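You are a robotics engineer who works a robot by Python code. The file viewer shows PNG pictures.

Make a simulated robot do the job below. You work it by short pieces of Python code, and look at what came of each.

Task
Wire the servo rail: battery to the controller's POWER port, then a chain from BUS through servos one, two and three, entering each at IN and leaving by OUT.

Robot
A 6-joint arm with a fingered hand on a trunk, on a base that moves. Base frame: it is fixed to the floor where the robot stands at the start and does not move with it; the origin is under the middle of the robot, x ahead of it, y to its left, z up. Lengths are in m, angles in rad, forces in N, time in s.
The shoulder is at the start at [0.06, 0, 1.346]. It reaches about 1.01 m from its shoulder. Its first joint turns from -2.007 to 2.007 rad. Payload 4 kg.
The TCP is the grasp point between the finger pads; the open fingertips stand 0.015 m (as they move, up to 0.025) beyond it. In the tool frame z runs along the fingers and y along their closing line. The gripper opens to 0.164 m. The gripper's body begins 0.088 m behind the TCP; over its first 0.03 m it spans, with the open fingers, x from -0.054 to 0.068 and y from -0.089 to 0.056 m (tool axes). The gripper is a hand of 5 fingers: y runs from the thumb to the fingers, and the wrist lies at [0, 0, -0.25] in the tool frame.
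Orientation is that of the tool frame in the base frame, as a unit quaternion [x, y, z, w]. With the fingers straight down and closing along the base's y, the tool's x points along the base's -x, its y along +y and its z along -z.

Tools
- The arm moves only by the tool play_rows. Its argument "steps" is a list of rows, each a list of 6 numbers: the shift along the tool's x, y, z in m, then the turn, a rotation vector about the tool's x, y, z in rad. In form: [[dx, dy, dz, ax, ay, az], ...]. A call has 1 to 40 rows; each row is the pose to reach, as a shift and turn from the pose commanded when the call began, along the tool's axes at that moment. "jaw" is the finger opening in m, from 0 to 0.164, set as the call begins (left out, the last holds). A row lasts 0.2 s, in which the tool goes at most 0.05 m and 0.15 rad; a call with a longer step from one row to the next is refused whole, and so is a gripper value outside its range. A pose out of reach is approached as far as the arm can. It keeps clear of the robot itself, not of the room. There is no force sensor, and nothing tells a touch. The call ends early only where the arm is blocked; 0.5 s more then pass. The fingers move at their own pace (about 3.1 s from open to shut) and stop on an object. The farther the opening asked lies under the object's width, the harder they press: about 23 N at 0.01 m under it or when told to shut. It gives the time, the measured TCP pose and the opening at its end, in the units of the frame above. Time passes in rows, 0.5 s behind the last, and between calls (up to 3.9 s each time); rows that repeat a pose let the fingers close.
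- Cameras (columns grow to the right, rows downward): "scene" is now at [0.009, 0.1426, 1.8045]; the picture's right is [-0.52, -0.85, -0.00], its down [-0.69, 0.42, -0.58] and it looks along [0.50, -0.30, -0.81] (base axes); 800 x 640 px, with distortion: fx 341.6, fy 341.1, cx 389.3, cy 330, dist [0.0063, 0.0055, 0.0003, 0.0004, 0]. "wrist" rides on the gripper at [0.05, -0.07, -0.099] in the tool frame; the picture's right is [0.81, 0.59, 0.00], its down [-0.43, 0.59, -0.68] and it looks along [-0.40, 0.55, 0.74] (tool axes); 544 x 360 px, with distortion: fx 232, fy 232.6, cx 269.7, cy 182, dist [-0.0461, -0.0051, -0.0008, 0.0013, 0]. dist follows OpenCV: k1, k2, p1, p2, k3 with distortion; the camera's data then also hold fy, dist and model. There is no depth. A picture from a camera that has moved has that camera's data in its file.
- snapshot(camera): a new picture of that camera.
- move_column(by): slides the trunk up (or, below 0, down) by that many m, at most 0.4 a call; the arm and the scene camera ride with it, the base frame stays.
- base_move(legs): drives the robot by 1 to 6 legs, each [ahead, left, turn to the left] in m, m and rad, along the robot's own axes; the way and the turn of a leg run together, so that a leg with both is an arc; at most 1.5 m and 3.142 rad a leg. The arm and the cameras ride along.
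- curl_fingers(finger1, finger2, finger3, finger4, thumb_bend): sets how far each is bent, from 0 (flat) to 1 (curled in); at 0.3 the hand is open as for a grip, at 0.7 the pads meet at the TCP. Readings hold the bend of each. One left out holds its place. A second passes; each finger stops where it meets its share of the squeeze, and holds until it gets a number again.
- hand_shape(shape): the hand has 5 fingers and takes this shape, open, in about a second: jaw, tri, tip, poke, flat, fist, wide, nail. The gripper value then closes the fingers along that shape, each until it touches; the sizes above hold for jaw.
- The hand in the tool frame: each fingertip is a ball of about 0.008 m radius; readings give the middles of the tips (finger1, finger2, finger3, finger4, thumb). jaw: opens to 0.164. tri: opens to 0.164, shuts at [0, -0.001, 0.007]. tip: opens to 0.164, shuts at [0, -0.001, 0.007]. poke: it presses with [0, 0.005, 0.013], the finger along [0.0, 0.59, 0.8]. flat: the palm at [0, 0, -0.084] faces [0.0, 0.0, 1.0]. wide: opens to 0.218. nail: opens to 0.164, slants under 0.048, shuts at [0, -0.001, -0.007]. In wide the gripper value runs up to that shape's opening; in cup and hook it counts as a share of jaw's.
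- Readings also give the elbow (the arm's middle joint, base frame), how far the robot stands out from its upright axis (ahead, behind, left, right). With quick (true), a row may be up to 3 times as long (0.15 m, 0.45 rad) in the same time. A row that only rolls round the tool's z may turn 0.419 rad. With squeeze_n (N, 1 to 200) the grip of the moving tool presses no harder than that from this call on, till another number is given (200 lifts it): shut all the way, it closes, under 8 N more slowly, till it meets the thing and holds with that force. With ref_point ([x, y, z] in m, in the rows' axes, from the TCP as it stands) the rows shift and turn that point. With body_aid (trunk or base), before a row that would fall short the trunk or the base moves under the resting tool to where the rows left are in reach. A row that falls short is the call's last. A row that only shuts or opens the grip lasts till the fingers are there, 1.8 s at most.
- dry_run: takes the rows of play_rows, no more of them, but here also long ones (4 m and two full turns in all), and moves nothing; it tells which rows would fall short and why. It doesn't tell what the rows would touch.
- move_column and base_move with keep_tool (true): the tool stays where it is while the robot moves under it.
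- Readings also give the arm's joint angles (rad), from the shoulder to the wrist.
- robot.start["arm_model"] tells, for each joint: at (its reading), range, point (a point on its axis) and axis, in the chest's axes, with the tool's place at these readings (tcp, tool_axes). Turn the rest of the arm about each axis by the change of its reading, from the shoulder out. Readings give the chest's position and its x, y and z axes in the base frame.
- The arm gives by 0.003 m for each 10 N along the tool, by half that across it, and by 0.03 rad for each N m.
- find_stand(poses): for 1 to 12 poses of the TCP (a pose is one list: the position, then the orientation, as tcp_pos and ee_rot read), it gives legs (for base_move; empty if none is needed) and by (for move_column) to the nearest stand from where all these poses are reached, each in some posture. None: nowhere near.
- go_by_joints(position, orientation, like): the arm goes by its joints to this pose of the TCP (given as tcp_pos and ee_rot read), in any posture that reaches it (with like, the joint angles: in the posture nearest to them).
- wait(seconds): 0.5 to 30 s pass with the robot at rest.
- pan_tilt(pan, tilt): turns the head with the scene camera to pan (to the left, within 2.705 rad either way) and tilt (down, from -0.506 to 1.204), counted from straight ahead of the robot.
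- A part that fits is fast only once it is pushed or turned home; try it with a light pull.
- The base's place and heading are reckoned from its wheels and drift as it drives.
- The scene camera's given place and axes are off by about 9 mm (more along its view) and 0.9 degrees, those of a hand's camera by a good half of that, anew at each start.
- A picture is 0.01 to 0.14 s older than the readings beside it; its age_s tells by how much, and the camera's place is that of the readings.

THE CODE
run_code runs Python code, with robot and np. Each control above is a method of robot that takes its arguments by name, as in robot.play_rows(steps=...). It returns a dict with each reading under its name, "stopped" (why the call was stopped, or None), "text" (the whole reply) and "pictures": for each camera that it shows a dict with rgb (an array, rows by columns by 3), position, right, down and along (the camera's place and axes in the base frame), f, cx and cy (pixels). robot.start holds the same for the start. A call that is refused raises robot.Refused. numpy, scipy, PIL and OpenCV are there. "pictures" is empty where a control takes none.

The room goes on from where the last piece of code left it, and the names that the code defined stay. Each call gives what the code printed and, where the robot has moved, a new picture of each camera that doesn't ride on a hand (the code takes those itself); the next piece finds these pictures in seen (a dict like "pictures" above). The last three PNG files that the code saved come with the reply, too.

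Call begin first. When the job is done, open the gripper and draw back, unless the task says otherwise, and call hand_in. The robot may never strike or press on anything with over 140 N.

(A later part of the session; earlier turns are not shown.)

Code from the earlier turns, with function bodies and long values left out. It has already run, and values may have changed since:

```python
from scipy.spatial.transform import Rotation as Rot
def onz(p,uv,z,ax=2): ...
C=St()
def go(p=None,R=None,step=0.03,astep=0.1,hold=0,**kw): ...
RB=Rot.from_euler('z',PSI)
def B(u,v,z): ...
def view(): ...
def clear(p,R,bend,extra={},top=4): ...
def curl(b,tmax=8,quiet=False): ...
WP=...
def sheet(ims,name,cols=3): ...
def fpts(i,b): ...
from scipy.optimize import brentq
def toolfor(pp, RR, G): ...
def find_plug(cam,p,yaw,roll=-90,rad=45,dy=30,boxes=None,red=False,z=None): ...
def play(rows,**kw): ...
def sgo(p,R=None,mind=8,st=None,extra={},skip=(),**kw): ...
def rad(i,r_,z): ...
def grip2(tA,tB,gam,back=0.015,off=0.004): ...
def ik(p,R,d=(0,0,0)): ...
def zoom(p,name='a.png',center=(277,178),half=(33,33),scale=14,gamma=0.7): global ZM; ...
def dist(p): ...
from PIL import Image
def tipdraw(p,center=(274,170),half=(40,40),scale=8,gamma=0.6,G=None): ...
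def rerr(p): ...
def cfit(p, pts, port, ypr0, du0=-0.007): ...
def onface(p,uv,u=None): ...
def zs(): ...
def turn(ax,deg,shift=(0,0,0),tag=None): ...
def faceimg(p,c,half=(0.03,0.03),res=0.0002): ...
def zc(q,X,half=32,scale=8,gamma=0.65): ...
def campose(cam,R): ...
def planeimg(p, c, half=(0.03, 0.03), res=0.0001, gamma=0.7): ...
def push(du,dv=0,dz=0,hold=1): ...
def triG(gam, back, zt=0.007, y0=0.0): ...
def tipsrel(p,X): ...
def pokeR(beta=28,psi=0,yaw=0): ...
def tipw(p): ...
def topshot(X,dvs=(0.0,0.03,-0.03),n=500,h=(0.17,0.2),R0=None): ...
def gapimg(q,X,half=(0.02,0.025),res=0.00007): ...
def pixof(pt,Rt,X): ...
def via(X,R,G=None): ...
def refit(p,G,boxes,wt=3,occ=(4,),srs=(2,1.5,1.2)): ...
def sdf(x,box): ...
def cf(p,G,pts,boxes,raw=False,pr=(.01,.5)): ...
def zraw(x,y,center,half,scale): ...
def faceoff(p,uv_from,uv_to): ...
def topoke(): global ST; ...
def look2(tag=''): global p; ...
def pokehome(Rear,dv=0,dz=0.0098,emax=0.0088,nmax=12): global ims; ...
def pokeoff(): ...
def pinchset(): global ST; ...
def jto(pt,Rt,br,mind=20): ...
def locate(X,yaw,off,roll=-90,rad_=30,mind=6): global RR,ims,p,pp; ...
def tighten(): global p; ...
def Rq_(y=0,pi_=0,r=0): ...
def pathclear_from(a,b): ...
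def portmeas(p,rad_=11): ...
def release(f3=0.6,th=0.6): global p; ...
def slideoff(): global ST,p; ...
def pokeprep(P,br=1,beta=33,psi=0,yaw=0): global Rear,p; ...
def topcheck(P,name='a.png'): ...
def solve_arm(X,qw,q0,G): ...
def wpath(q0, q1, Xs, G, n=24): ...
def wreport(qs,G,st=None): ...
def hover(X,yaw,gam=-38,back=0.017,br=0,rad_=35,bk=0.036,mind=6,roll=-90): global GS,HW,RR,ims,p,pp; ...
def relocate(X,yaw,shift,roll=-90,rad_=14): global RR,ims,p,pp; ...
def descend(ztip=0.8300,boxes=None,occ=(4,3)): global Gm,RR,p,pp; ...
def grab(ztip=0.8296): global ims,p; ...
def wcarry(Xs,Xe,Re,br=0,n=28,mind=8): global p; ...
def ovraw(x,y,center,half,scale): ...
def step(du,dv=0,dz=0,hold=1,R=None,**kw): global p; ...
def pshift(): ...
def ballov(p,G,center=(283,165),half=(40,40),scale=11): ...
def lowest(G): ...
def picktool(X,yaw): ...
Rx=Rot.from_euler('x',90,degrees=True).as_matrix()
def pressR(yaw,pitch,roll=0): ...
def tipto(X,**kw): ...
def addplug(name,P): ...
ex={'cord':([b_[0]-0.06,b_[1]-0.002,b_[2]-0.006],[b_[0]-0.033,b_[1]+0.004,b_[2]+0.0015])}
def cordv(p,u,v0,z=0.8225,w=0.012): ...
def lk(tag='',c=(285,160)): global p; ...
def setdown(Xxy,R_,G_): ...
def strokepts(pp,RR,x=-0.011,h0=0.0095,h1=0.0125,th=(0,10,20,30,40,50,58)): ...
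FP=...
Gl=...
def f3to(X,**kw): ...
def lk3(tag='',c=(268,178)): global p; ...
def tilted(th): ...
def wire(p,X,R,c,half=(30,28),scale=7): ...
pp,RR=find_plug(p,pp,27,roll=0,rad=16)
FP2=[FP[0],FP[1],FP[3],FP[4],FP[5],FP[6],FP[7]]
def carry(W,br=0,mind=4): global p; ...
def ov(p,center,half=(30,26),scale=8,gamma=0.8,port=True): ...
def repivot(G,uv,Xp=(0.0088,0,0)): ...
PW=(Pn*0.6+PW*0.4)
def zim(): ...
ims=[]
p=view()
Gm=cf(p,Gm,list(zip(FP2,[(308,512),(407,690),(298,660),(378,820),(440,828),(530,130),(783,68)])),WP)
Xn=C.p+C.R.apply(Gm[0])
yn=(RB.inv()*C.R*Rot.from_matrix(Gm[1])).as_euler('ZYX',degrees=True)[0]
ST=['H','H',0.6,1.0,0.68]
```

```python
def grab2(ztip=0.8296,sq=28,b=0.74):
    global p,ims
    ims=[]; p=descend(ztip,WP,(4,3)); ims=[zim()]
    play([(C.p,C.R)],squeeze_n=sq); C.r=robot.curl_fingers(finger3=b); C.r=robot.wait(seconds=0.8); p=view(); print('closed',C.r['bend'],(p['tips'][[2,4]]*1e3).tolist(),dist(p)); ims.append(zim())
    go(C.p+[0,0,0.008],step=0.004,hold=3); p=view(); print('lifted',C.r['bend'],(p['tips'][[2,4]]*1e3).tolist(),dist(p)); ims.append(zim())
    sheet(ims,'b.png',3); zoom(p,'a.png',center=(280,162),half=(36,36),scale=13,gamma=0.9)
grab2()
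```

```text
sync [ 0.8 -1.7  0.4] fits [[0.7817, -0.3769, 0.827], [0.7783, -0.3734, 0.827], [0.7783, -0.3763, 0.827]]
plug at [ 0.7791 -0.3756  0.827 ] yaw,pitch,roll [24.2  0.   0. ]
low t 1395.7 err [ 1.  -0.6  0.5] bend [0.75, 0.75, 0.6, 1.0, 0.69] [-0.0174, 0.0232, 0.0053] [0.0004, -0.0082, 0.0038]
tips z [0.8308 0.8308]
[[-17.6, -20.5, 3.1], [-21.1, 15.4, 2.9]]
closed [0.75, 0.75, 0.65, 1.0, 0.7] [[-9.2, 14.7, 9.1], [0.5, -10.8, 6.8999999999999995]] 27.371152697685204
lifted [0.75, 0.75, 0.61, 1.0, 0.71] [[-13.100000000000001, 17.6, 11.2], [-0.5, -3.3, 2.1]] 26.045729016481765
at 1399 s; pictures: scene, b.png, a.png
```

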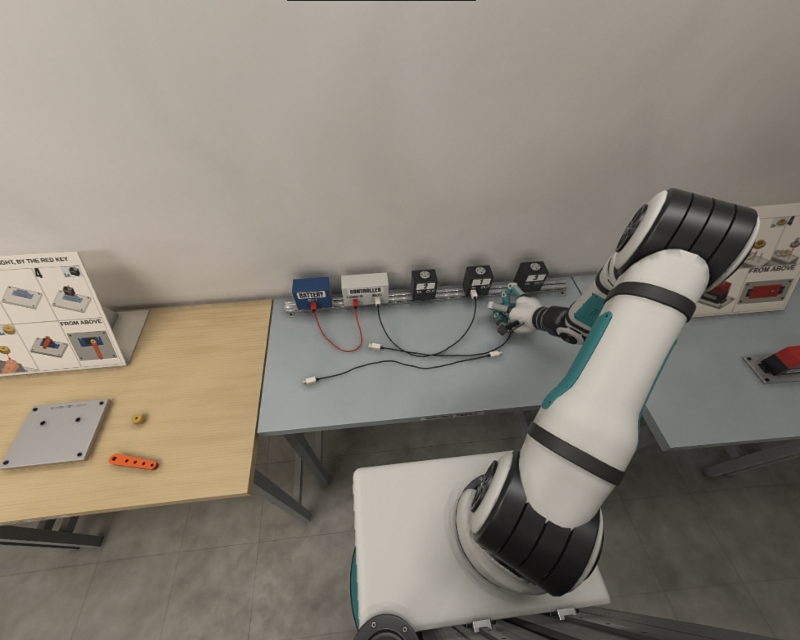

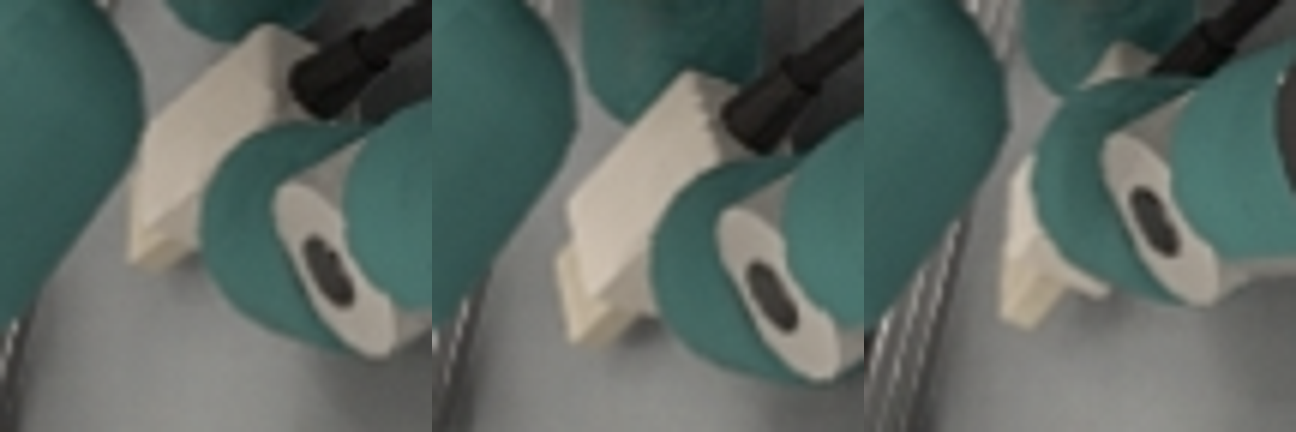

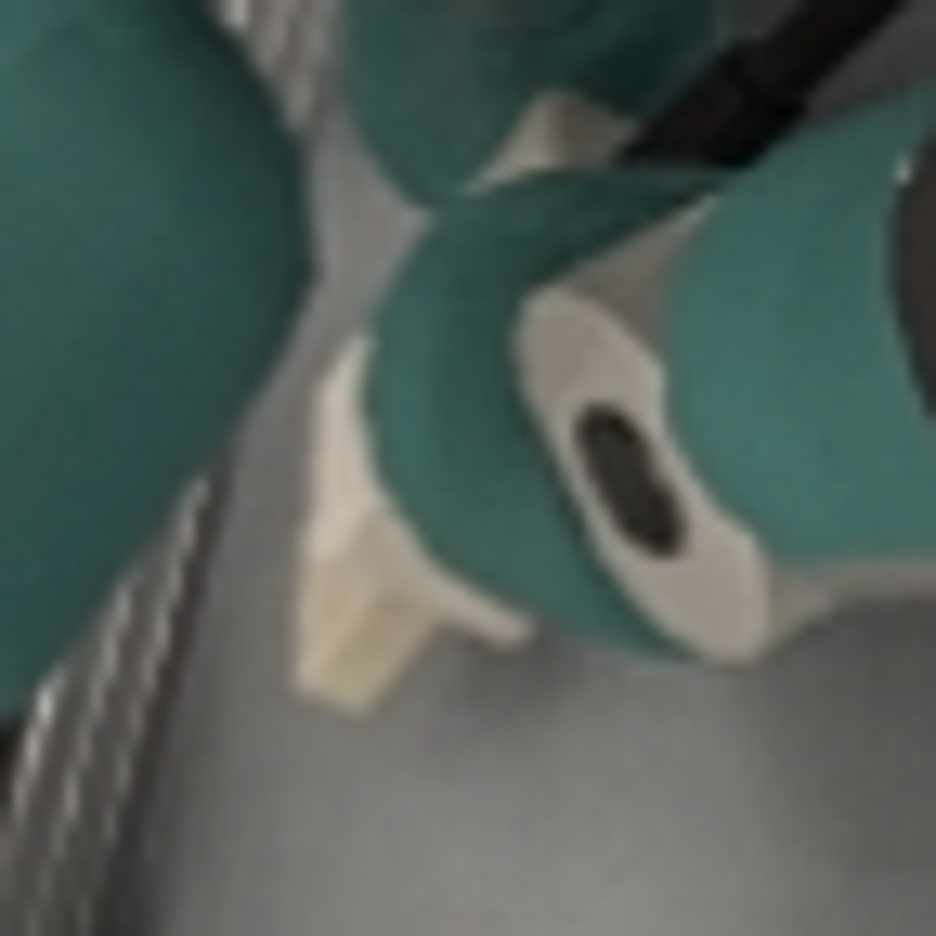

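```python
Gm=cf(p,Gl,[(FP[0],(318,385)),(FP[1],(312,560)),(FP[2],(520,652)),(FP[4],(296,688)),(FP[5],(362,718)),(FP[6],(550,88)),(FP[7],(772,70))],WP)
print(Gm[0]*1e3,Gm[1].round(2)); ST=['H','H',0.62,1.0,0.71]
for R_ in ((0,0,0),(4,3,3)):
    t=toolfor(PW+B(-0.0045,0,0),Rq_(*R_),Gm); print(R_,ik(*t)[0][[4,5,6]].round(2),clear(*t,ST,extra=ex,top=4))
for roll in (90,100):
    for pit in (20,28,35):
        X,t=setdown(B(0.745,-0.385,0),Rq_(18,pit,roll),Gm); q=ik(*t)
        print(roll,pit,q[0][[4,5,6]].round(2),clear(*t,ST,top=3))
```

```text
res [ 0.5 -1.   0.2  0.5 -0.4  0.4  0.3 -0.  -0.5 -0.1 -0.5  0.5  0.3 -1.7] sdf [np.float64(6.8), np.float64(6.7)] sd [0.3 0.5 0.8] [2.2 1.3 1.9]
  tip [ 6.7  9.3 32.6] ypr [35.7  2.1  7.5] [[-18.2, -12.9, 3.7], [-21.8, 12.8, 5.7]]
[ 1.6026  7.8358 25.3873] [[ 0.57  0.52  0.64]
 [ 0.16 -0.83  0.53]
 [ 0.81 -0.2  -0.56]]
(0, 0, 0) [ 3.06  0.74 -2.24] [(-8.0, 'thumb_bend.1', 'cord'), (-4.5, 'thumb_bend.2', 'b_1in'), (-0.5, 'thumb_bend.2', 'p_1in'), (14.1, 'finger4.1', 'cord')]
(4, 3, 3) [ 2.86  0.64 -2.12] [(-4.2, 'thumb_bend.1', 'cord'), (-1.5, 'thumb_bend.2', 'b_1in'), (1.7, 'thumb_bend.2', 'p_1in'), (17.2, 'finger2.1', 's1')]
90 20 [1.12 1.28 0.24] [(-13.8, 'finger3.1', 'bench'), (0.9, 'finger2.0', 'bench'), (20.6, 'palm', 'bench')]
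90 28 [1.03 1.23 0.4 ] [(-6.5, 'finger3.1', 'bench'), (5.3, 'finger2.0', 'bench'), (23.4, 'thumb_bend.2', 'bench')]
90 35 [0.93 1.2  0.55] [(-0.2, 'finger3.1', 'bench'), (8.9, 'finger2.0', 'bench'), (24.7, 'finger1.0', 's3')]
100 20 [1.16 1.38 0.35] [(-16.8, 'finger3.0', 'bench'), (-13.7, 'finger2.0', 'bench'), (7.8, 'palm', 'bench')]
100 28 [1.08 1.31 0.49] [(-8.4, 'finger2.0', 'bench'), (-8.3, 'finger3.1', 'bench'), (22.1, 'palm', 'bench')]
100 35 [1.   1.27 0.63] [(-3.8, 'finger2.0', 'bench'), (-1.9, 'finger3.1', 'bench'), (22.5, 'finger1.0', 's3')]
at 1399 s; pictures: none, as the robot has not moved
```

```python
def putdown():
    global ST,Xn,yn
    dz=0.8205+0.0003-lowest(Gm); go(C.p+[0,0,dz],step=0.003,hold=1); Xn=C.p+C.R.apply(Gm[0]); Xn[2]=0.8268; yn=(RB.inv()*C.R*Rot.from_matrix(Gm[1])).as_euler('ZYX',degrees=True)[0]
    play([(C.p,C.R)],squeeze_n=12); curl([None,None,0.57,None,0.66],quiet=True); ST=['H','H',0.6,1.0,0.68]
    go(C.p+B(0,0.0,0.022),step=0.006); curl([None,None,0.6,None,0.68])
def grab3(ztip=0.8294,sqs=(10,17,24,31),b=0.75):
    global p,ims
    ims=[]; p=descend(ztip,WP,(4,3)); ims=[zim()]
    for sq in sqs:
        play([(C.p,C.R)],squeeze_n=sq); C.r=robot.curl_fingers(finger3=b); C.r=robot.wait(seconds=1.0); p=view(); print(sq,C.r['bend'],(p['tips'][[2,4]]*1e3).round(1).tolist(),round(dist(p),1)); ims.append(zim())
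    go(C.p+[0,0,0.008],step=0.004,hold=3); C.r=robot.wait(seconds=1.5); p=view(); print('lifted',C.r['bend'],(p['tips'][[2,4]]*1e3).round(1).tolist(),dist(p)); ims.append(zim())
    sheet(ims,'b.png',3); zoom(p,'a.png',center=(280,162),half=(36,36),scale=13,gamma=0.9)
putdown(); DY=10
hover(Xn,yn-10,back=0.018,br=0,roll=0,rad_=18)
```

```text
t 1406.7 bend [0.75, 0.75, 0.6, 1.0, 0.69] tips [[0.0263, -0.0095, -0.0317], [0.0158, 0.0214, -0.032], [-0.0168, 0.0235, 0.0063], [0.0204, 0.0059, -0.0469], [0.0, -0.008, 0.0036]]
eps 8.2 rA 0.0203
fit n 93 rms px 0.35 sd [0.1408 0.1085 7.5295]
score 0.81
plug at [ 0.7808 -0.3698  0.8268] yaw,pitch,roll [26.  0.  0.]
at 1408 s; pictures: scene, w.png, a.png
```

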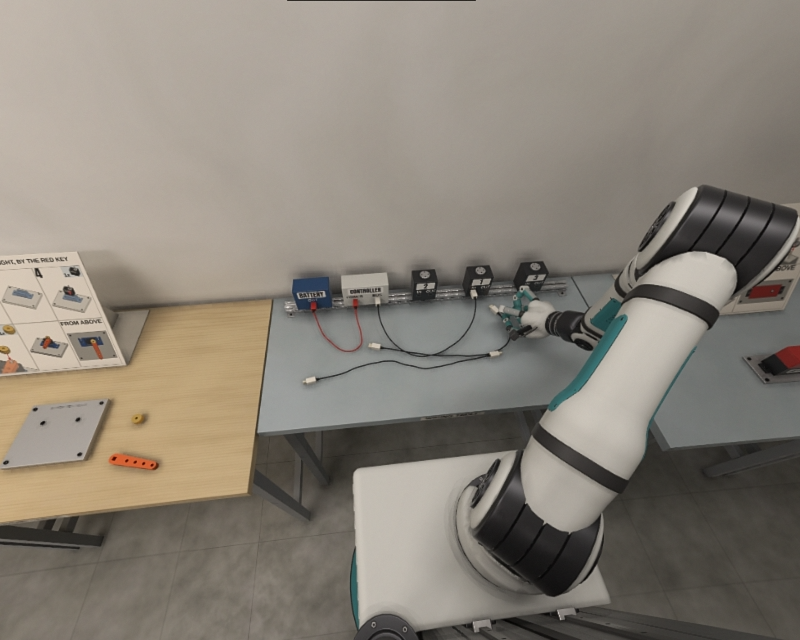

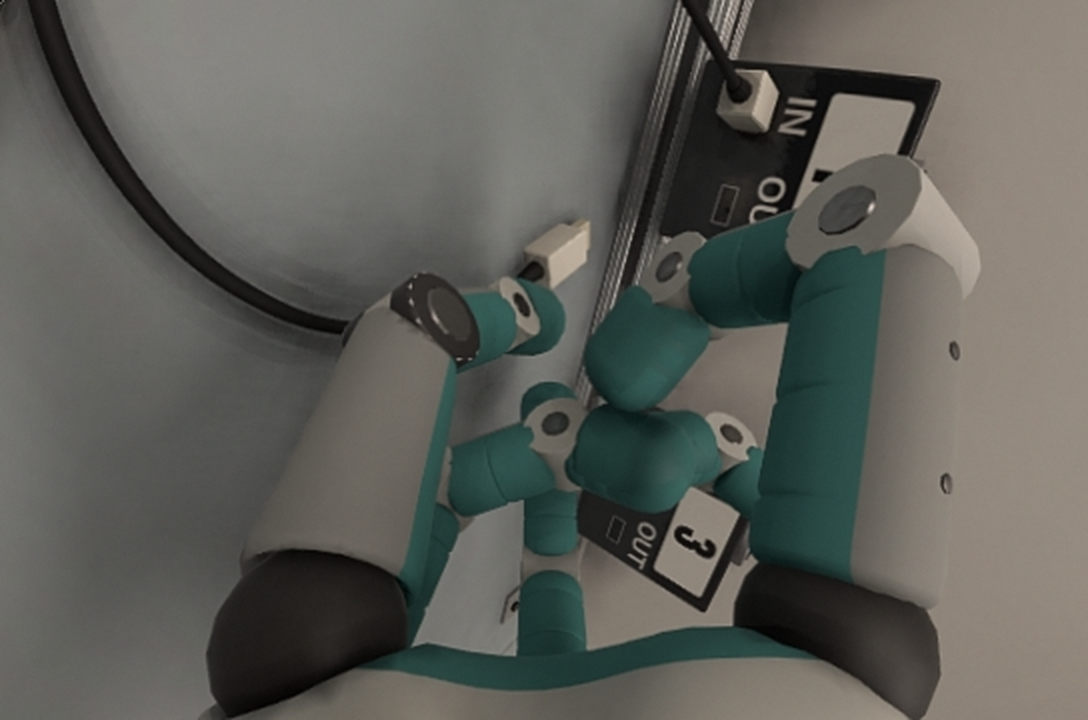

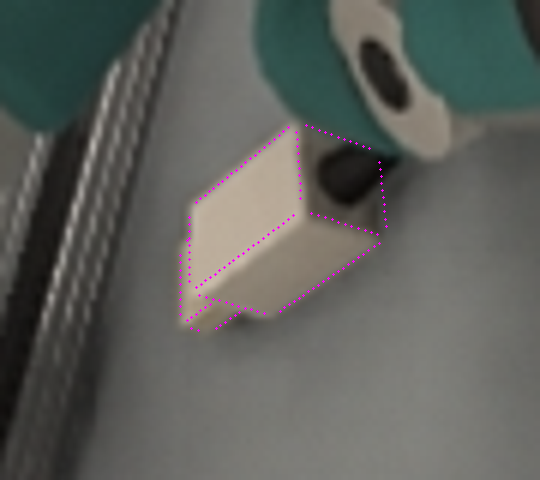

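```python
pp[2]=0.827; grab3(0.8292)
```

```text
sync [-1.1  0.4 -0.4] fits [[0.7783, -0.3696, 0.827], [0.7794, -0.3695, 0.827], [0.7796, -0.3705, 0.827]]
plug at [ 0.7795 -0.3698  0.827 ] yaw,pitch,roll [25.6  0.   0. ]
low t 1411.2 err [ 0.6 -0.6  0.3] bend [0.75, 0.75, 0.6, 1.0, 0.69] [-0.0168, 0.0235, 0.0063] [0.0, -0.008, 0.0036]
tips z [0.83   0.8295]
[[-17.1, -20.3, 2.7], [-20.7, 15.3, 2.2]]
10 [0.75, 0.75, 0.63, 1.0, 0.68] [[-10.5, 15.5, 9.0], [-0.1, -7.0, 2.6]] 25.6
17 [0.75, 0.75, 0.65, 1.0, 0.69] [[-9.8, 15.4, 8.1], [-0.5, -9.2, 4.2]] 26.6
24 [0.75, 0.75, 0.65, 1.0, 0.68] [[-7.9, 15.3, 7.7], [0.6, -8.9, 2.3]] 26.2
31 [0.75, 0.75, 0.64, 1.0, 0.8] [[-7.4, 15.5, 9.7], [-0.6, -5.8, 0.6]] 24.1
lifted [0.75, 0.75, 0.64, 1.0, 0.8] [[-7.4, 15.5, 9.7], [-0.6, -5.8, 0.6]] 24.140008285002722
at 1425 s; pictures: scene, b.png, a.png
```

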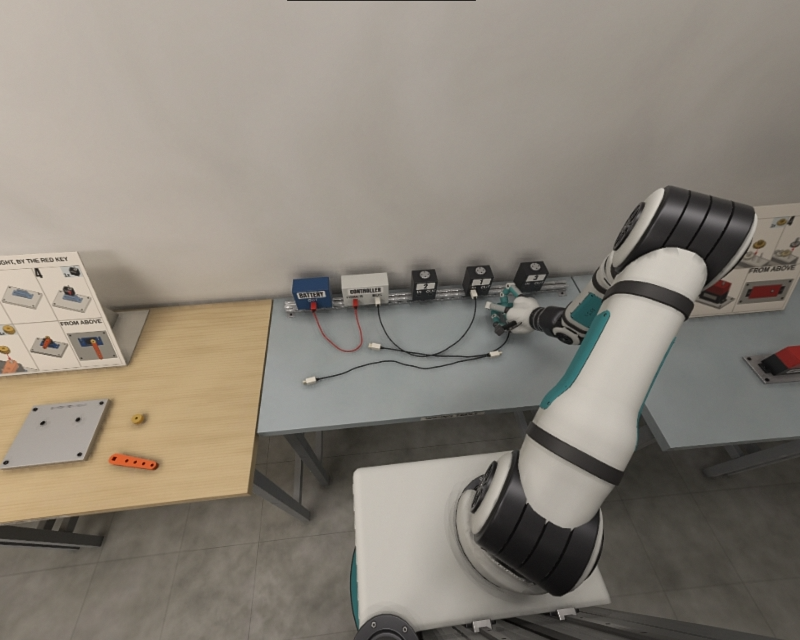

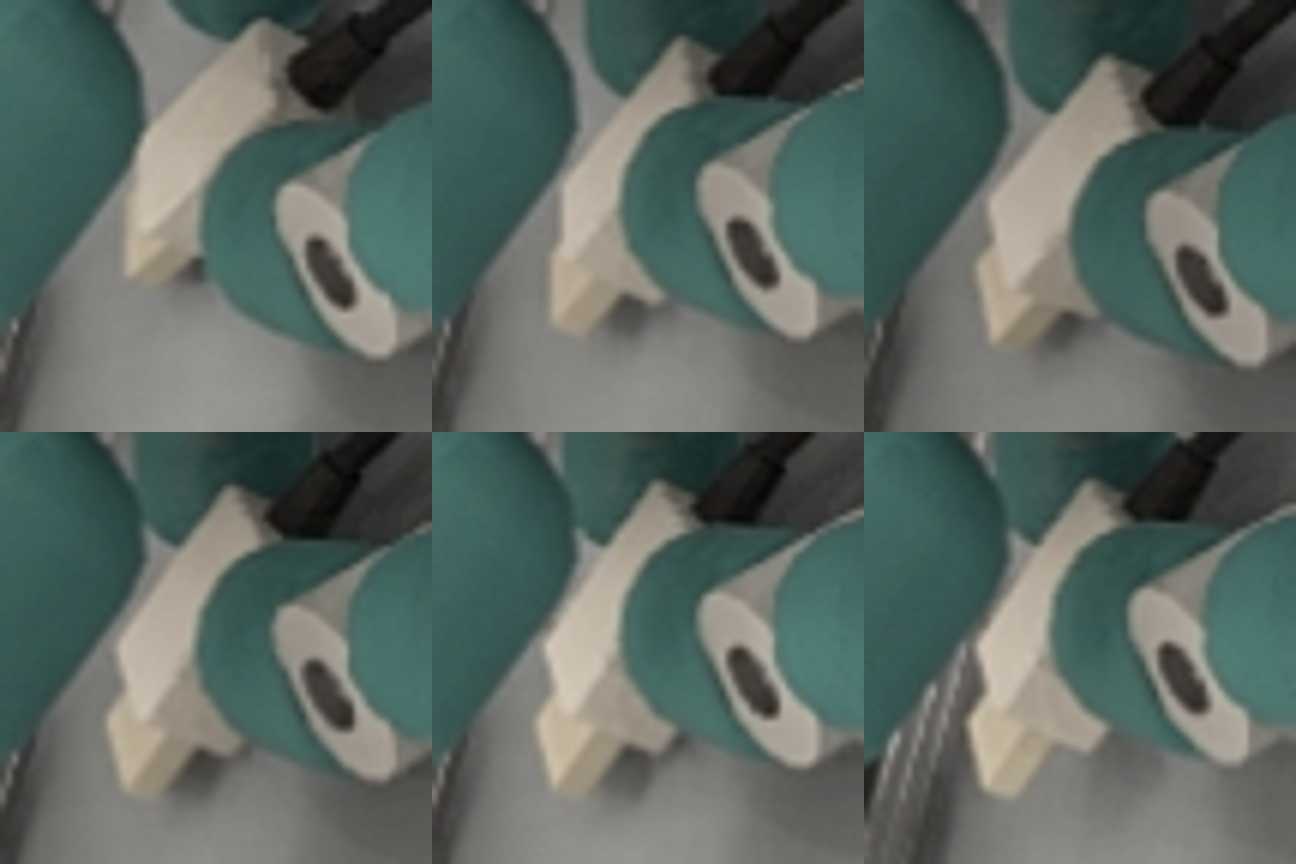

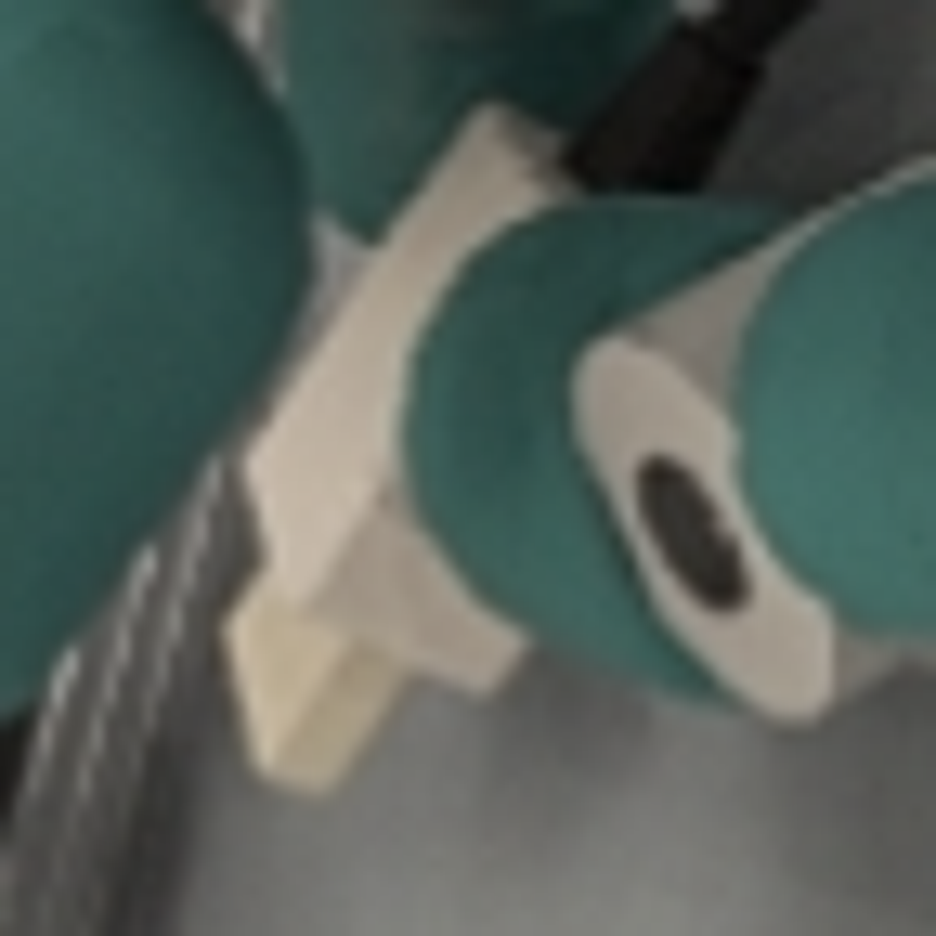

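```python
Gm=cf(p,Gl,[(FP[0],(243,465)),(FP[1],(292,613)),(FP[2],(488,697)),(FP[3],(222,628)),(FP[4],(262,780)),(FP[5],(325,800)),(FP[6],(488,100))],WP)
print(Gm[0]*1e3,Gm[1].round(2)); ST=['H','H',0.64,1.0,0.70]
for R_ in ((0,0,0),(2,2,2),(4,3,3),(6,3,3)):
    t=toolfor(PW+B(-0.0045,0,0),Rq_(*R_),Gm); print(R_,[q[[4,5,6]].round(2) for q in ik(*t)],clear(*t,ST,extra=ex,top=4))
print([ (j['range']) for j in robot.start['arm_model']['joints']] if 'joints' in robot.start['arm_model'] else robot.start['arm_model'])
```

```text
res [ 0.3 -0.4  0.9 -0.1 -1.  -0.1  0.1  0.1  0.2  0.6 -0.9  0.1 -0.2  0. ] sdf [np.float64(5.9), np.float64(6.0)] sd [0.2 0.3 0.5] [1.3 1.1 1.4]
  tip [13.2  3.8 28.4] ypr [46.1 -0.1  0.6] [[-18.5, -12.0, 2.8], [-20.9, 12.1, 3.6]]
[ 7.1312  3.6946 21.6917] [[ 0.67  0.33  0.66]
 [ 0.01 -0.9   0.43]
 [ 0.74 -0.29 -0.61]]
(0, 0, 0) [array([-2.98,  0.64, -2.21]), array([ 0.16, -0.64,  0.94])] [(-8.2, 'thumb_bend.1', 'cord'), (-8.0, 'thumb_bend.1', 'b_1in'), (-3.4, 'thumb_bend.2', 'p_1in'), (6.5, 'finger1.1', 's1')]
(2, 2, 2) [array([-3.08,  0.56, -2.15]), array([ 0.06, -0.56,  0.99])] [(-6.6, 'thumb_bend.1', 'b_1in'), (-6.0, 'thumb_bend.1', 'cord'), (-2.3, 'thumb_bend.2', 'p_1in'), (6.4, 'finger1.1', 's1')]
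(4, 3, 3) [array([ 3.11,  0.52, -2.1 ]), array([-0.03, -0.52,  1.04])] [(-5.2, 'thumb_bend.1', 'b_1in'), (-4.7, 'thumb_bend.1', 'cord'), (-1.2, 'thumb_bend.2', 'p_1in'), (7.0, 'finger1.1', 's1')]
(6, 3, 3) [array([ 3.03,  0.52, -2.06]), array([-0.11, -0.52,  1.08])] [(-4.1, 'thumb_bend.1', 'b_1in'), (-4.1, 'thumb_bend.1', 'cord'), (-0.1, 'thumb_bend.2', 'p_1in'), (8.4, 'finger1.1', 's1')]
{'at': [1.12486, 0.25988, 0.0, 2.07066, -0.00017, 0.81105, -2.69566], 'range': [[-1.95477, 1.95477], [-0.31416, 2.70526], [0.0, 0.0], [0.03491, 2.56563], [-2.86234, 2.86234], [-1.41372, 1.41372], [-3.00197, 3.00197]], 'point': [[0.0596, 0.0007, -0.0997], [0.0596, 0.0007, 0.0003], [0.0713, -0.0238, 0.1026], [0.1148, -0.1148, 0.3313], [0.1668, -0.2237, 0.2706], [0.2528, -0.4036, 0.0814], [0.2528, -0.4037, 0.0114]], 'axis': [[0.0003, -0.0005, -1.0], [0.9022, 0.4312, 0.0001], [0.0, 0.0, 0.0], [0.9022, 0.4312, 0.0001], [0.3129, -0.6545, -0.6883], [0.9022, 0.4313, 0.0], [0.0003, -0.0006, -1.0]], 'slides': [False, False, False, False, False, False, False], 'tcp': [0.2529, -0.4038, -0.1686], 'tool_axes': [[-1.0, 0.0, -0.0003], [0.0, 1.0, -0.0006], [0.0003, -0.0006, -1.0]]}
at 1425 s; pictures: none, as the robot has not moved
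```

```python
G_good=Gm
for roll in (85,95,105):
    for pit in (20,30,38):
        R_=Rq_(20,pit,roll); X,t=setdown(B(0.745,-0.385,0),R_,Gm); q=ik(*t); c=clear(*t,ST,top=3); up=max(0,-min(x[0] for x in c if x[2]=='bench'))
        print(roll,pit,q[0][[4,5,6]].round(2),c,'centre height %.1f'%((X+R_.apply([-0.011,0,0]))[2]*1e3-820.5+up))
```

```text
85 20 [0.96 1.26 0.47] [(-8.0, 'finger3.1', 'bench'), (-2.8, 'finger2.0', 'bench'), (17.7, 'thumb_bend.2', 'bench')] centre height 20.5
85 30 [0.83 1.24 0.69] [(1.3, 'finger3.1', 'bench'), (2.9, 'finger2.0', 'bench'), (20.2, 'thumb_bend.2', 'bench')] centre height 15.2
85 38 [0.72 1.24 0.86] [(6.2, 'finger3.2', 'bench'), (7.2, 'finger2.0', 'bench'), (20.2, 'finger1.0', 's3')] centre height 17.0
95 20 [1.   1.38 0.58] [(-17.2, 'finger2.0', 'bench'), (-9.8, 'finger3.1', 'bench'), (16.6, 'palm', 'bench')] centre height 29.7
95 30 [0.89 1.33 0.77] [(-10.3, 'finger2.0', 'bench'), (-0.4, 'finger3.1', 'bench'), (18.1, 'finger1.0', 's3')] centre height 25.5
95 38 [0.79 1.32 0.94] [(-4.8, 'finger2.0', 'bench'), (5.9, 'finger3.2', 'bench'), (13.5, 'finger1.0', 's3')] centre height 21.8
105 20 [1.06 1.48 0.69] [(-30.6, 'finger2.0', 'bench'), (-10.7, 'finger3.0', 'bench'), (3.9, 'palm', 'bench')] centre height 43.3
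105 30 [0.96 1.42 0.86] [(-22.7, 'finger2.0', 'bench'), (-1.2, 'finger3.1', 'bench'), (19.3, 'finger1.0', 's3')] centre height 38.1
105 38 [0.88 1.39 1.02] [(-16.0, 'finger2.0', 'bench'), (6.2, 'finger3.2', 'bench'), (14.3, 'finger1.0', 's3')] centre height 33.2
at 1425 s; pictures: none, as the robot has not moved
```

```python
ims=[]
Rs=Rq_(14,35,88); Xs,t=setdown(B(0.745,-0.385,0),Rs,Gm); print(clear(*t,ST))
W=[(B(0.76,-0.378,0.865),Rq_(30,10,25)),(B(0.75,-0.385,0.878),Rq_(15,22,70)),(B(0.735,-0.39,0.875),Rq_(6,30,106)),(B(0.755,-0.375,0.868),Rq_(6,30,106)),(Xs+[0,0,0.015],Rq_(12,34,92)),(Xs+[0,0,0.001],Rs)]
carry(W,mind=1); sheet(ims,'a.png',3); print(C.r['joint angles'])
```

```text
[(1.8, 'finger2.0', 'bench'), (4.4, 'finger3.2', 'bench'), (20.1, 'finger1.0', 's3'), (21.1, 'thumb_bend.2', 'bench')]
start [ 0.67  0.88  0.    1.91  1.75  0.8  -1.69] end [0.72 1.05 0.   1.41 0.85 1.19 0.83] margins [1.13 1.03 0.64 1.12 0.14 1.31] min|q6| 0.63
[(6.6, 'thumb_bend.2', 'bench'), (33.9, 'finger2.0', 's3'), (20.8, 'finger2.0', 'bench'), (13.8, 'finger2.0', 'bench'), (11.2, 'finger2.0', 'bench'), (2.8, 'finger2.0', 'bench')]
carry [[-0.0074, 0.0155, 0.0097], [-0.0006, -0.0058, 0.0006]]
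carry [[-0.0074, 0.0155, 0.0097], [-0.0006, -0.0058, 0.0006]]
carry [[-0.0074, 0.0155, 0.0097], [-0.0006, -0.0058, 0.0006]]
carry [[-0.0074, 0.0155, 0.0097], [-0.0006, -0.0058, 0.0006]]
carry [[-0.0074, 0.0155, 0.0097], [-0.0006, -0.0058, 0.0006]]
carry [[-0.0074, 0.0155, 0.0097], [-0.0006, -0.0058, 0.0006]]
[0.717, 1.047, 0.0, 1.415, 0.85, 1.187, 0.827]
at 1438 s; pictures: scene, a.png
```

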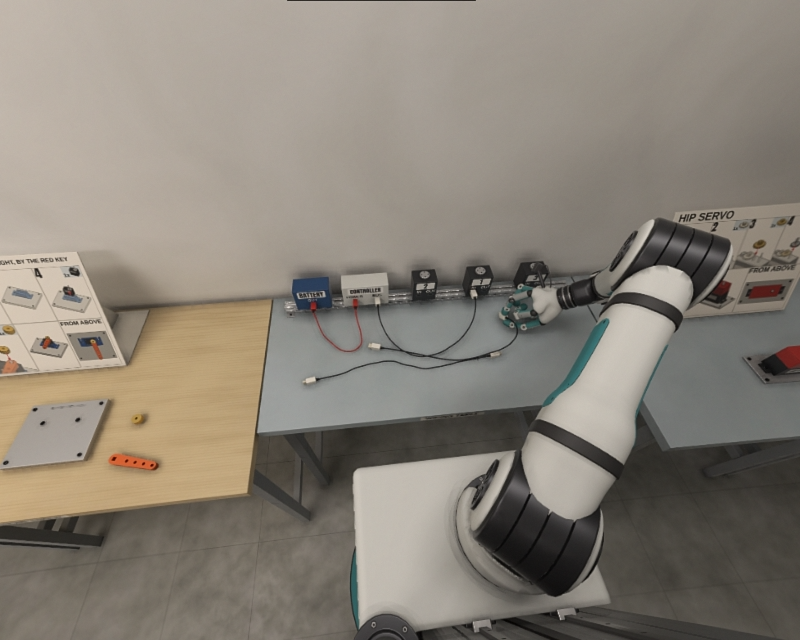

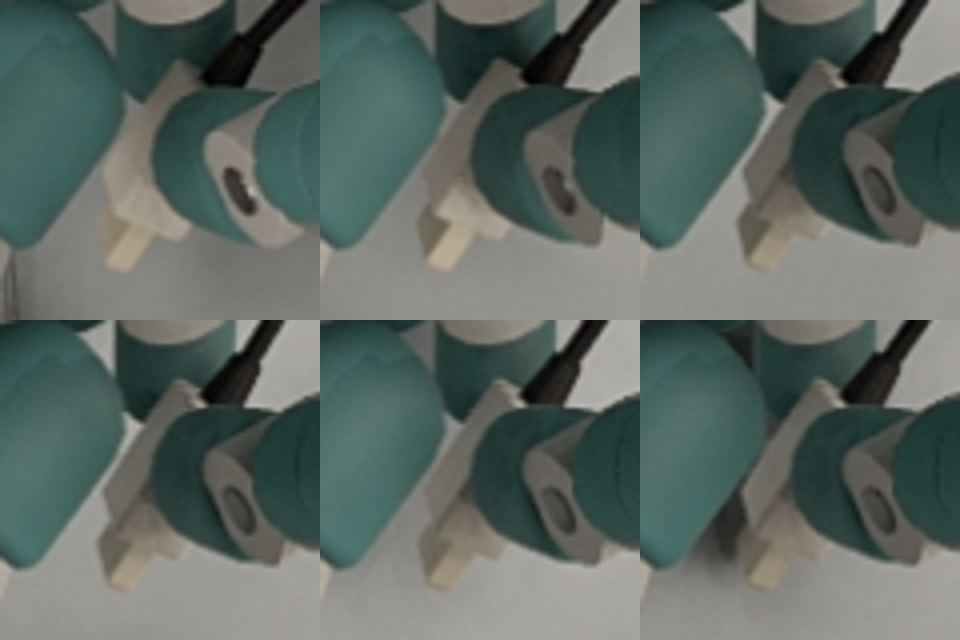

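```python
go(C.p+[0,0,-0.001],hold=1); p=view(); ims=[zim()]
play([(C.p,C.R)],squeeze_n=8); C.r=robot.curl_fingers(thumb_bend=0.58); C.r=robot.wait(seconds=0.6); p=view(); print(C.r['bend'],p['tips'][[2,4]]*1e3)
ims.append(zim()); sheet(ims,'a.png',2); Image.fromarray(p['rgb']).resize((1088,720),Image.LANCZOS).save('w.png')
```

```text
[0.75, 0.75, 0.68, 1.0, 0.58] [[ -6.8  12.3   7.6]
 [  0.2 -35.    8.1]]
at 1441 s; pictures: scene, a.png, w.png
```

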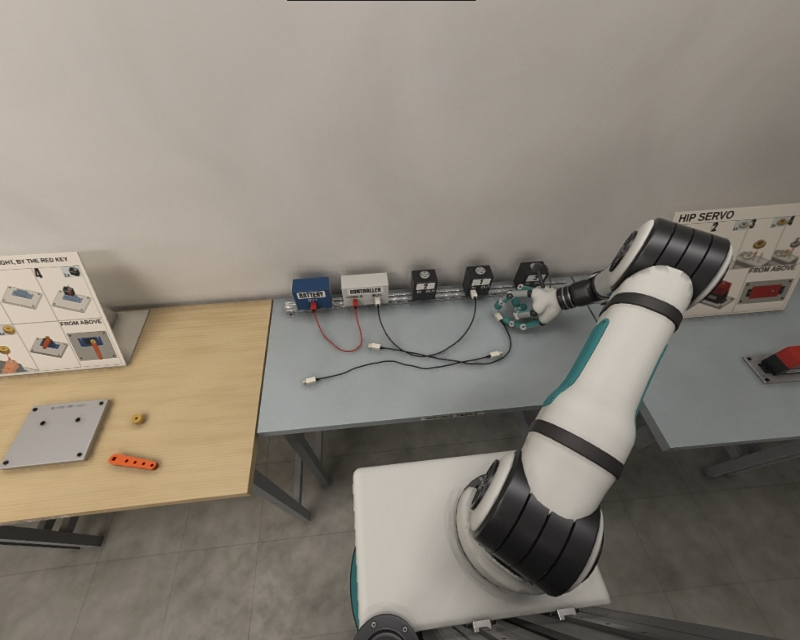

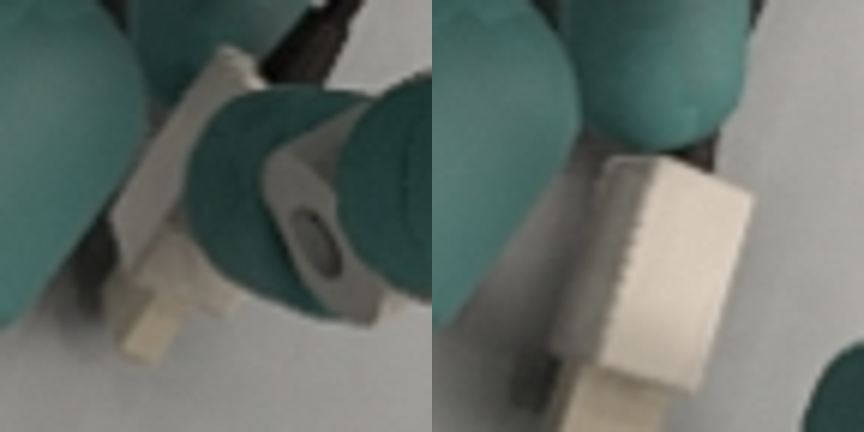

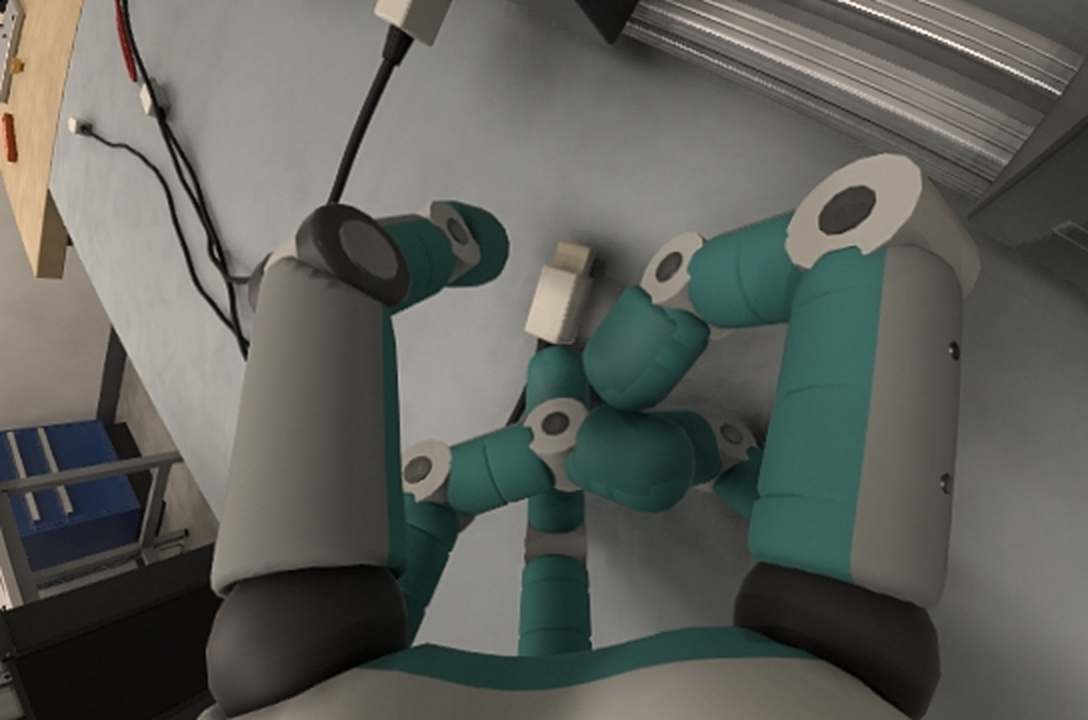

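```python
ST=['H','H',0.68,1.0,0.58]
go(C.p+B(-0.004,-0.012,0.012),step=0.006); sgo(C.p+B(-0.02,-0.01,0.04),hold=1,mind=3); p=view()
Image.fromarray(p['rgb']).resize((1088,720),Image.LANCZOS).save('w.png')
for b in (0.6,0.62,0.64,0.66,0.68,0.7): print(b,(fpts(4,b)[-1]*1e3).round(1),(fpts(2,b)[-1]*1e3).round(1))
for bt,tB_ in ((0.68,[0,-0.009,0.0035]),(0.66,[0,-0.0135,0.0042]),(0.64,[0,-0.0185,0.005]),(0.62,[0,-0.024,0.006])):
  tB_=np.array(tB_); f3p=lambda r_: rad(2,r_,0.008)+np.array([0.81,0.59,0])*0.003
  rA=brentq(lambda r_:np.linalg.norm(f3p(r_)-tB_)-0.0255,-0.02,0.04); b3=brentq(lambda b:np.linalg.norm(fpts(2,round(b,3))[-1][:2])*np.sign(fpts(2,round(b,3))[-1][1])-rA,0.55,0.9,xtol=1e-3)
  for gam in (-38,-46,-54):
    G_=grip2(f3p(rA),tB_,gam,back=0.019,off=0.003)[:2]; Gf=(G_[0],G_[1]@Rx); t=toolfor(PW+B(-0.0045,0,0),Rq_(2,1,0),Gf)
    print(bt,'rA %.1f b3 %.2f'%(rA*1e3,b3),gam,[q[[4,5,6]].round(2).tolist() for q in ik(*t)],clear(*t,['H','H',round(b3,2),1.0,bt],extra=ex,top=4))
```

```text
0.6 [ -0.  -29.5   7. ] [-17.3  23.9   7. ]
0.62 [ -0. -25.   7.] [-14.7  20.2   7. ]
0.64 [ -0.  -20.5   7. ] [-12.   16.6   7. ]
0.66 [ -0. -16.   7.] [-9.4 12.9  7. ]
0.68 [ -0. -12.   7.] [-7.1  9.7  7. ]
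0.7 [-0. -8.  7.] [-4.7  6.5  7. ]
0.68 rA 16.4 b3 0.66 -38 [[2.94, 0.61, -1.93], [-0.2, -0.61, 1.21]] [(-7.5, 'thumb_bend.2', 'b_1in'), (-6.0, 'thumb_bend.1', 'cord'), (-2.5, 'thumb_bend.2', 'p_1in'), (10.8, 'finger1.1', 's1')]
0.68 rA 16.4 b3 0.66 -46 [[2.97, 0.39, -1.95], [-0.18, -0.39, 1.19]] [(-6.8, 'thumb_bend.2', 'b_1in'), (-5.1, 'thumb_bend.2', 'cord'), (-2.4, 'thumb_bend.2', 'p_1in'), (4.3, 'finger1.1', 's1')]
0.68 rA 16.4 b3 0.66 -54 [[3.04, 0.16, -2.03], [-0.11, -0.16, 1.11]] [(-5.9, 'thumb_bend.2', 'b_1in'), (-4.1, 'thumb_bend.2', 'cord'), (-2.8, 'finger1.1', 's1'), (-2.3, 'thumb_bend.2', 'p_1in')]
0.66 rA 11.8 b3 0.68 -38 [[2.85, 0.61, -1.76], [-0.29, -0.61, 1.38]] [(-6.6, 'thumb_bend.2', 'b_1in'), (-4.8, 'thumb_bend.2', 'cord'), (-2.7, 'thumb_bend.2', 'p_1in'), (11.4, 'finger1.1', 's1')]
0.66 rA 11.8 b3 0.68 -46 [[2.84, 0.38, -1.74], [-0.3, -0.38, 1.4]] [(-5.5, 'thumb_bend.2', 'b_1in'), (-3.8, 'thumb_bend.2', 'cord'), (-2.7, 'thumb_bend.2', 'p_1in'), (4.3, 'finger1.1', 's1')]
0.66 rA 11.8 b3 0.68 -54 [[2.76, 0.16, -1.67], [-0.38, -0.16, 1.47]] [(-4.6, 'thumb_bend.2', 'b_1in'), (-3.0, 'thumb_bend.2', 'p_1in'), (-2.9, 'thumb_bend.2', 'cord'), (-2.8, 'finger1.1', 's1')]
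0.64 rA 6.2 b3 0.71 -38 [[2.75, 0.61, -1.57], [-0.39, -0.61, 1.58]] [(-4.0, 'thumb_bend.2', 'b_1in'), (-2.5, 'thumb_bend.2', 'p_1in'), (-2.3, 'thumb_bend.2', 'cord'), (12.9, 'finger1.1', 's1')]
0.64 rA 6.2 b3 0.71 -46 [[2.69, 0.38, -1.5], [-0.45, -0.38, 1.64]] [(-3.0, 'thumb_bend.2', 'b_1in'), (-3.0, 'thumb_bend.2', 'p_1in'), (-1.3, 'thumb_bend.2', 'cord'), (5.5, 'finger1.1', 's1')]
0.64 rA 6.2 b3 0.71 -54 [[2.46, 0.17, -1.26], [-0.68, -0.17, 1.88]] [(-3.5, 'thumb_bend.2', 'p_1in'), (-2.3, 'thumb_bend.2', 'b_1in'), (-1.9, 'finger1.1', 's1'), (-0.3, 'thumb_bend.2', 'cord')]
0.62 rA -0.6 b3 0.75 -38 [[2.63, 0.61, -1.33], [-0.51, -0.61, 1.81]] [(-1.8, 'thumb_bend.2', 'p_1in'), (-0.8, 'thumb_bend.2', 'b_1in'), (1.0, 'thumb_bend.2', 'cord'), (14.8, 'finger1.1', 's1')]
0.62 rA -0.6 b3 0.75 -46 [[2.53, 0.39, -1.21], [-0.61, -0.39, 1.93]] [(-2.3, 'thumb_bend.2', 'p_1in'), (-0.1, 'thumb_bend.2', 'b_1in'), (1.9, 'thumb_bend.2', 'cord'), (7.5, 'finger1.1', 's1')]
0.62 rA -0.6 b3 0.75 -54 [[2.17, 0.2, -0.84], [-0.97, -0.2, 2.3]] [(-2.8, 'thumb_bend.2', 'p_1in'), (0.2, 'finger1.1', 's1'), (0.3, 'thumb_bend.2', 'b_1in'), (2.9, 'thumb_bend.2', 'cord')]
at 1444 s; pictures: scene, w.png
```

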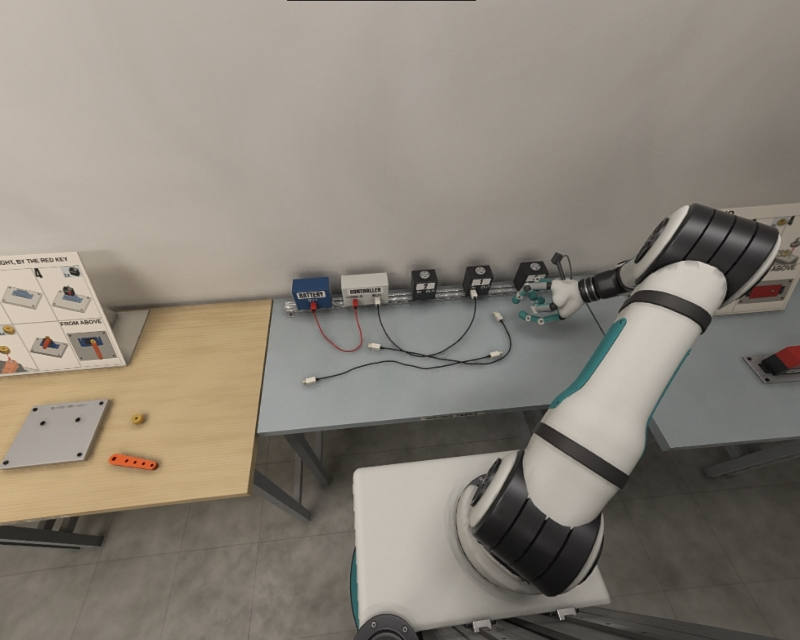

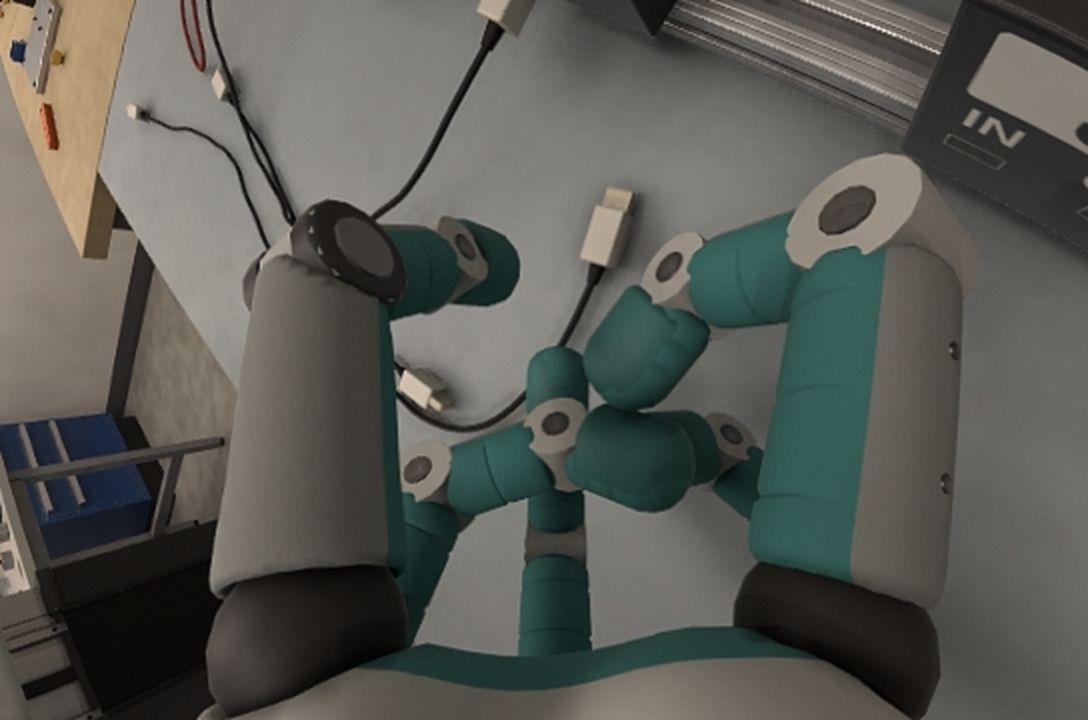

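```python
pp,RR=find_plug(p,onz(p,np.array([307.,108.]),0.827),18,roll=0,rad=12); yb=(RB.inv()*RR).as_euler('ZYX',degrees=True)[0]
sgo(C.p+B(-0.01,0,0.05)); curl([None,None,0.59,None,0.64],quiet=True); curl([None,None,0.61,None,0.66]); ST=['H','H',0.61,1.0,0.67]
DY=8; DR=0
hover(pp,yb,gam=-41,back=0.018,br=1,roll=0,rad_=16); print(C.r['joint angles'])
```

```text
fit n 97 rms px 0.39 sd [0.0951 0.1201 8.9861]
score 0.83
plug at [ 0.7535 -0.3755  0.827 ] yaw,pitch,roll [15.3  0.   0. ]
t 1450.1 bend [0.75, 0.75, 0.61, 1.0, 0.66] tips [[0.0267, -0.0092, -0.0316], [0.0158, 0.0214, -0.032], [-0.0148, 0.0206, 0.0058], [0.0204, 0.0059, -0.0469], [-0.0006, -0.0121, 0.0027]]
eps 10.1 rA 0.0163
rows 40 clearance (54.4, 'finger3.2', 'bench')
[0.703, 0.539, 0.0, 2.21, -1.236, -0.667, 1.55]
fit n 90 rms px 0.29 sd [0.1304 0.0983 7.5059]
score 0.83
plug at [ 0.7549 -0.3755  0.827 ] yaw,pitch,roll [15.6  0.   0. ]
[0.707, 0.733, 0.0, 2.164, -1.08, -0.735, 1.344]
at 1461 s; pictures: scene, w.png, a.png
```

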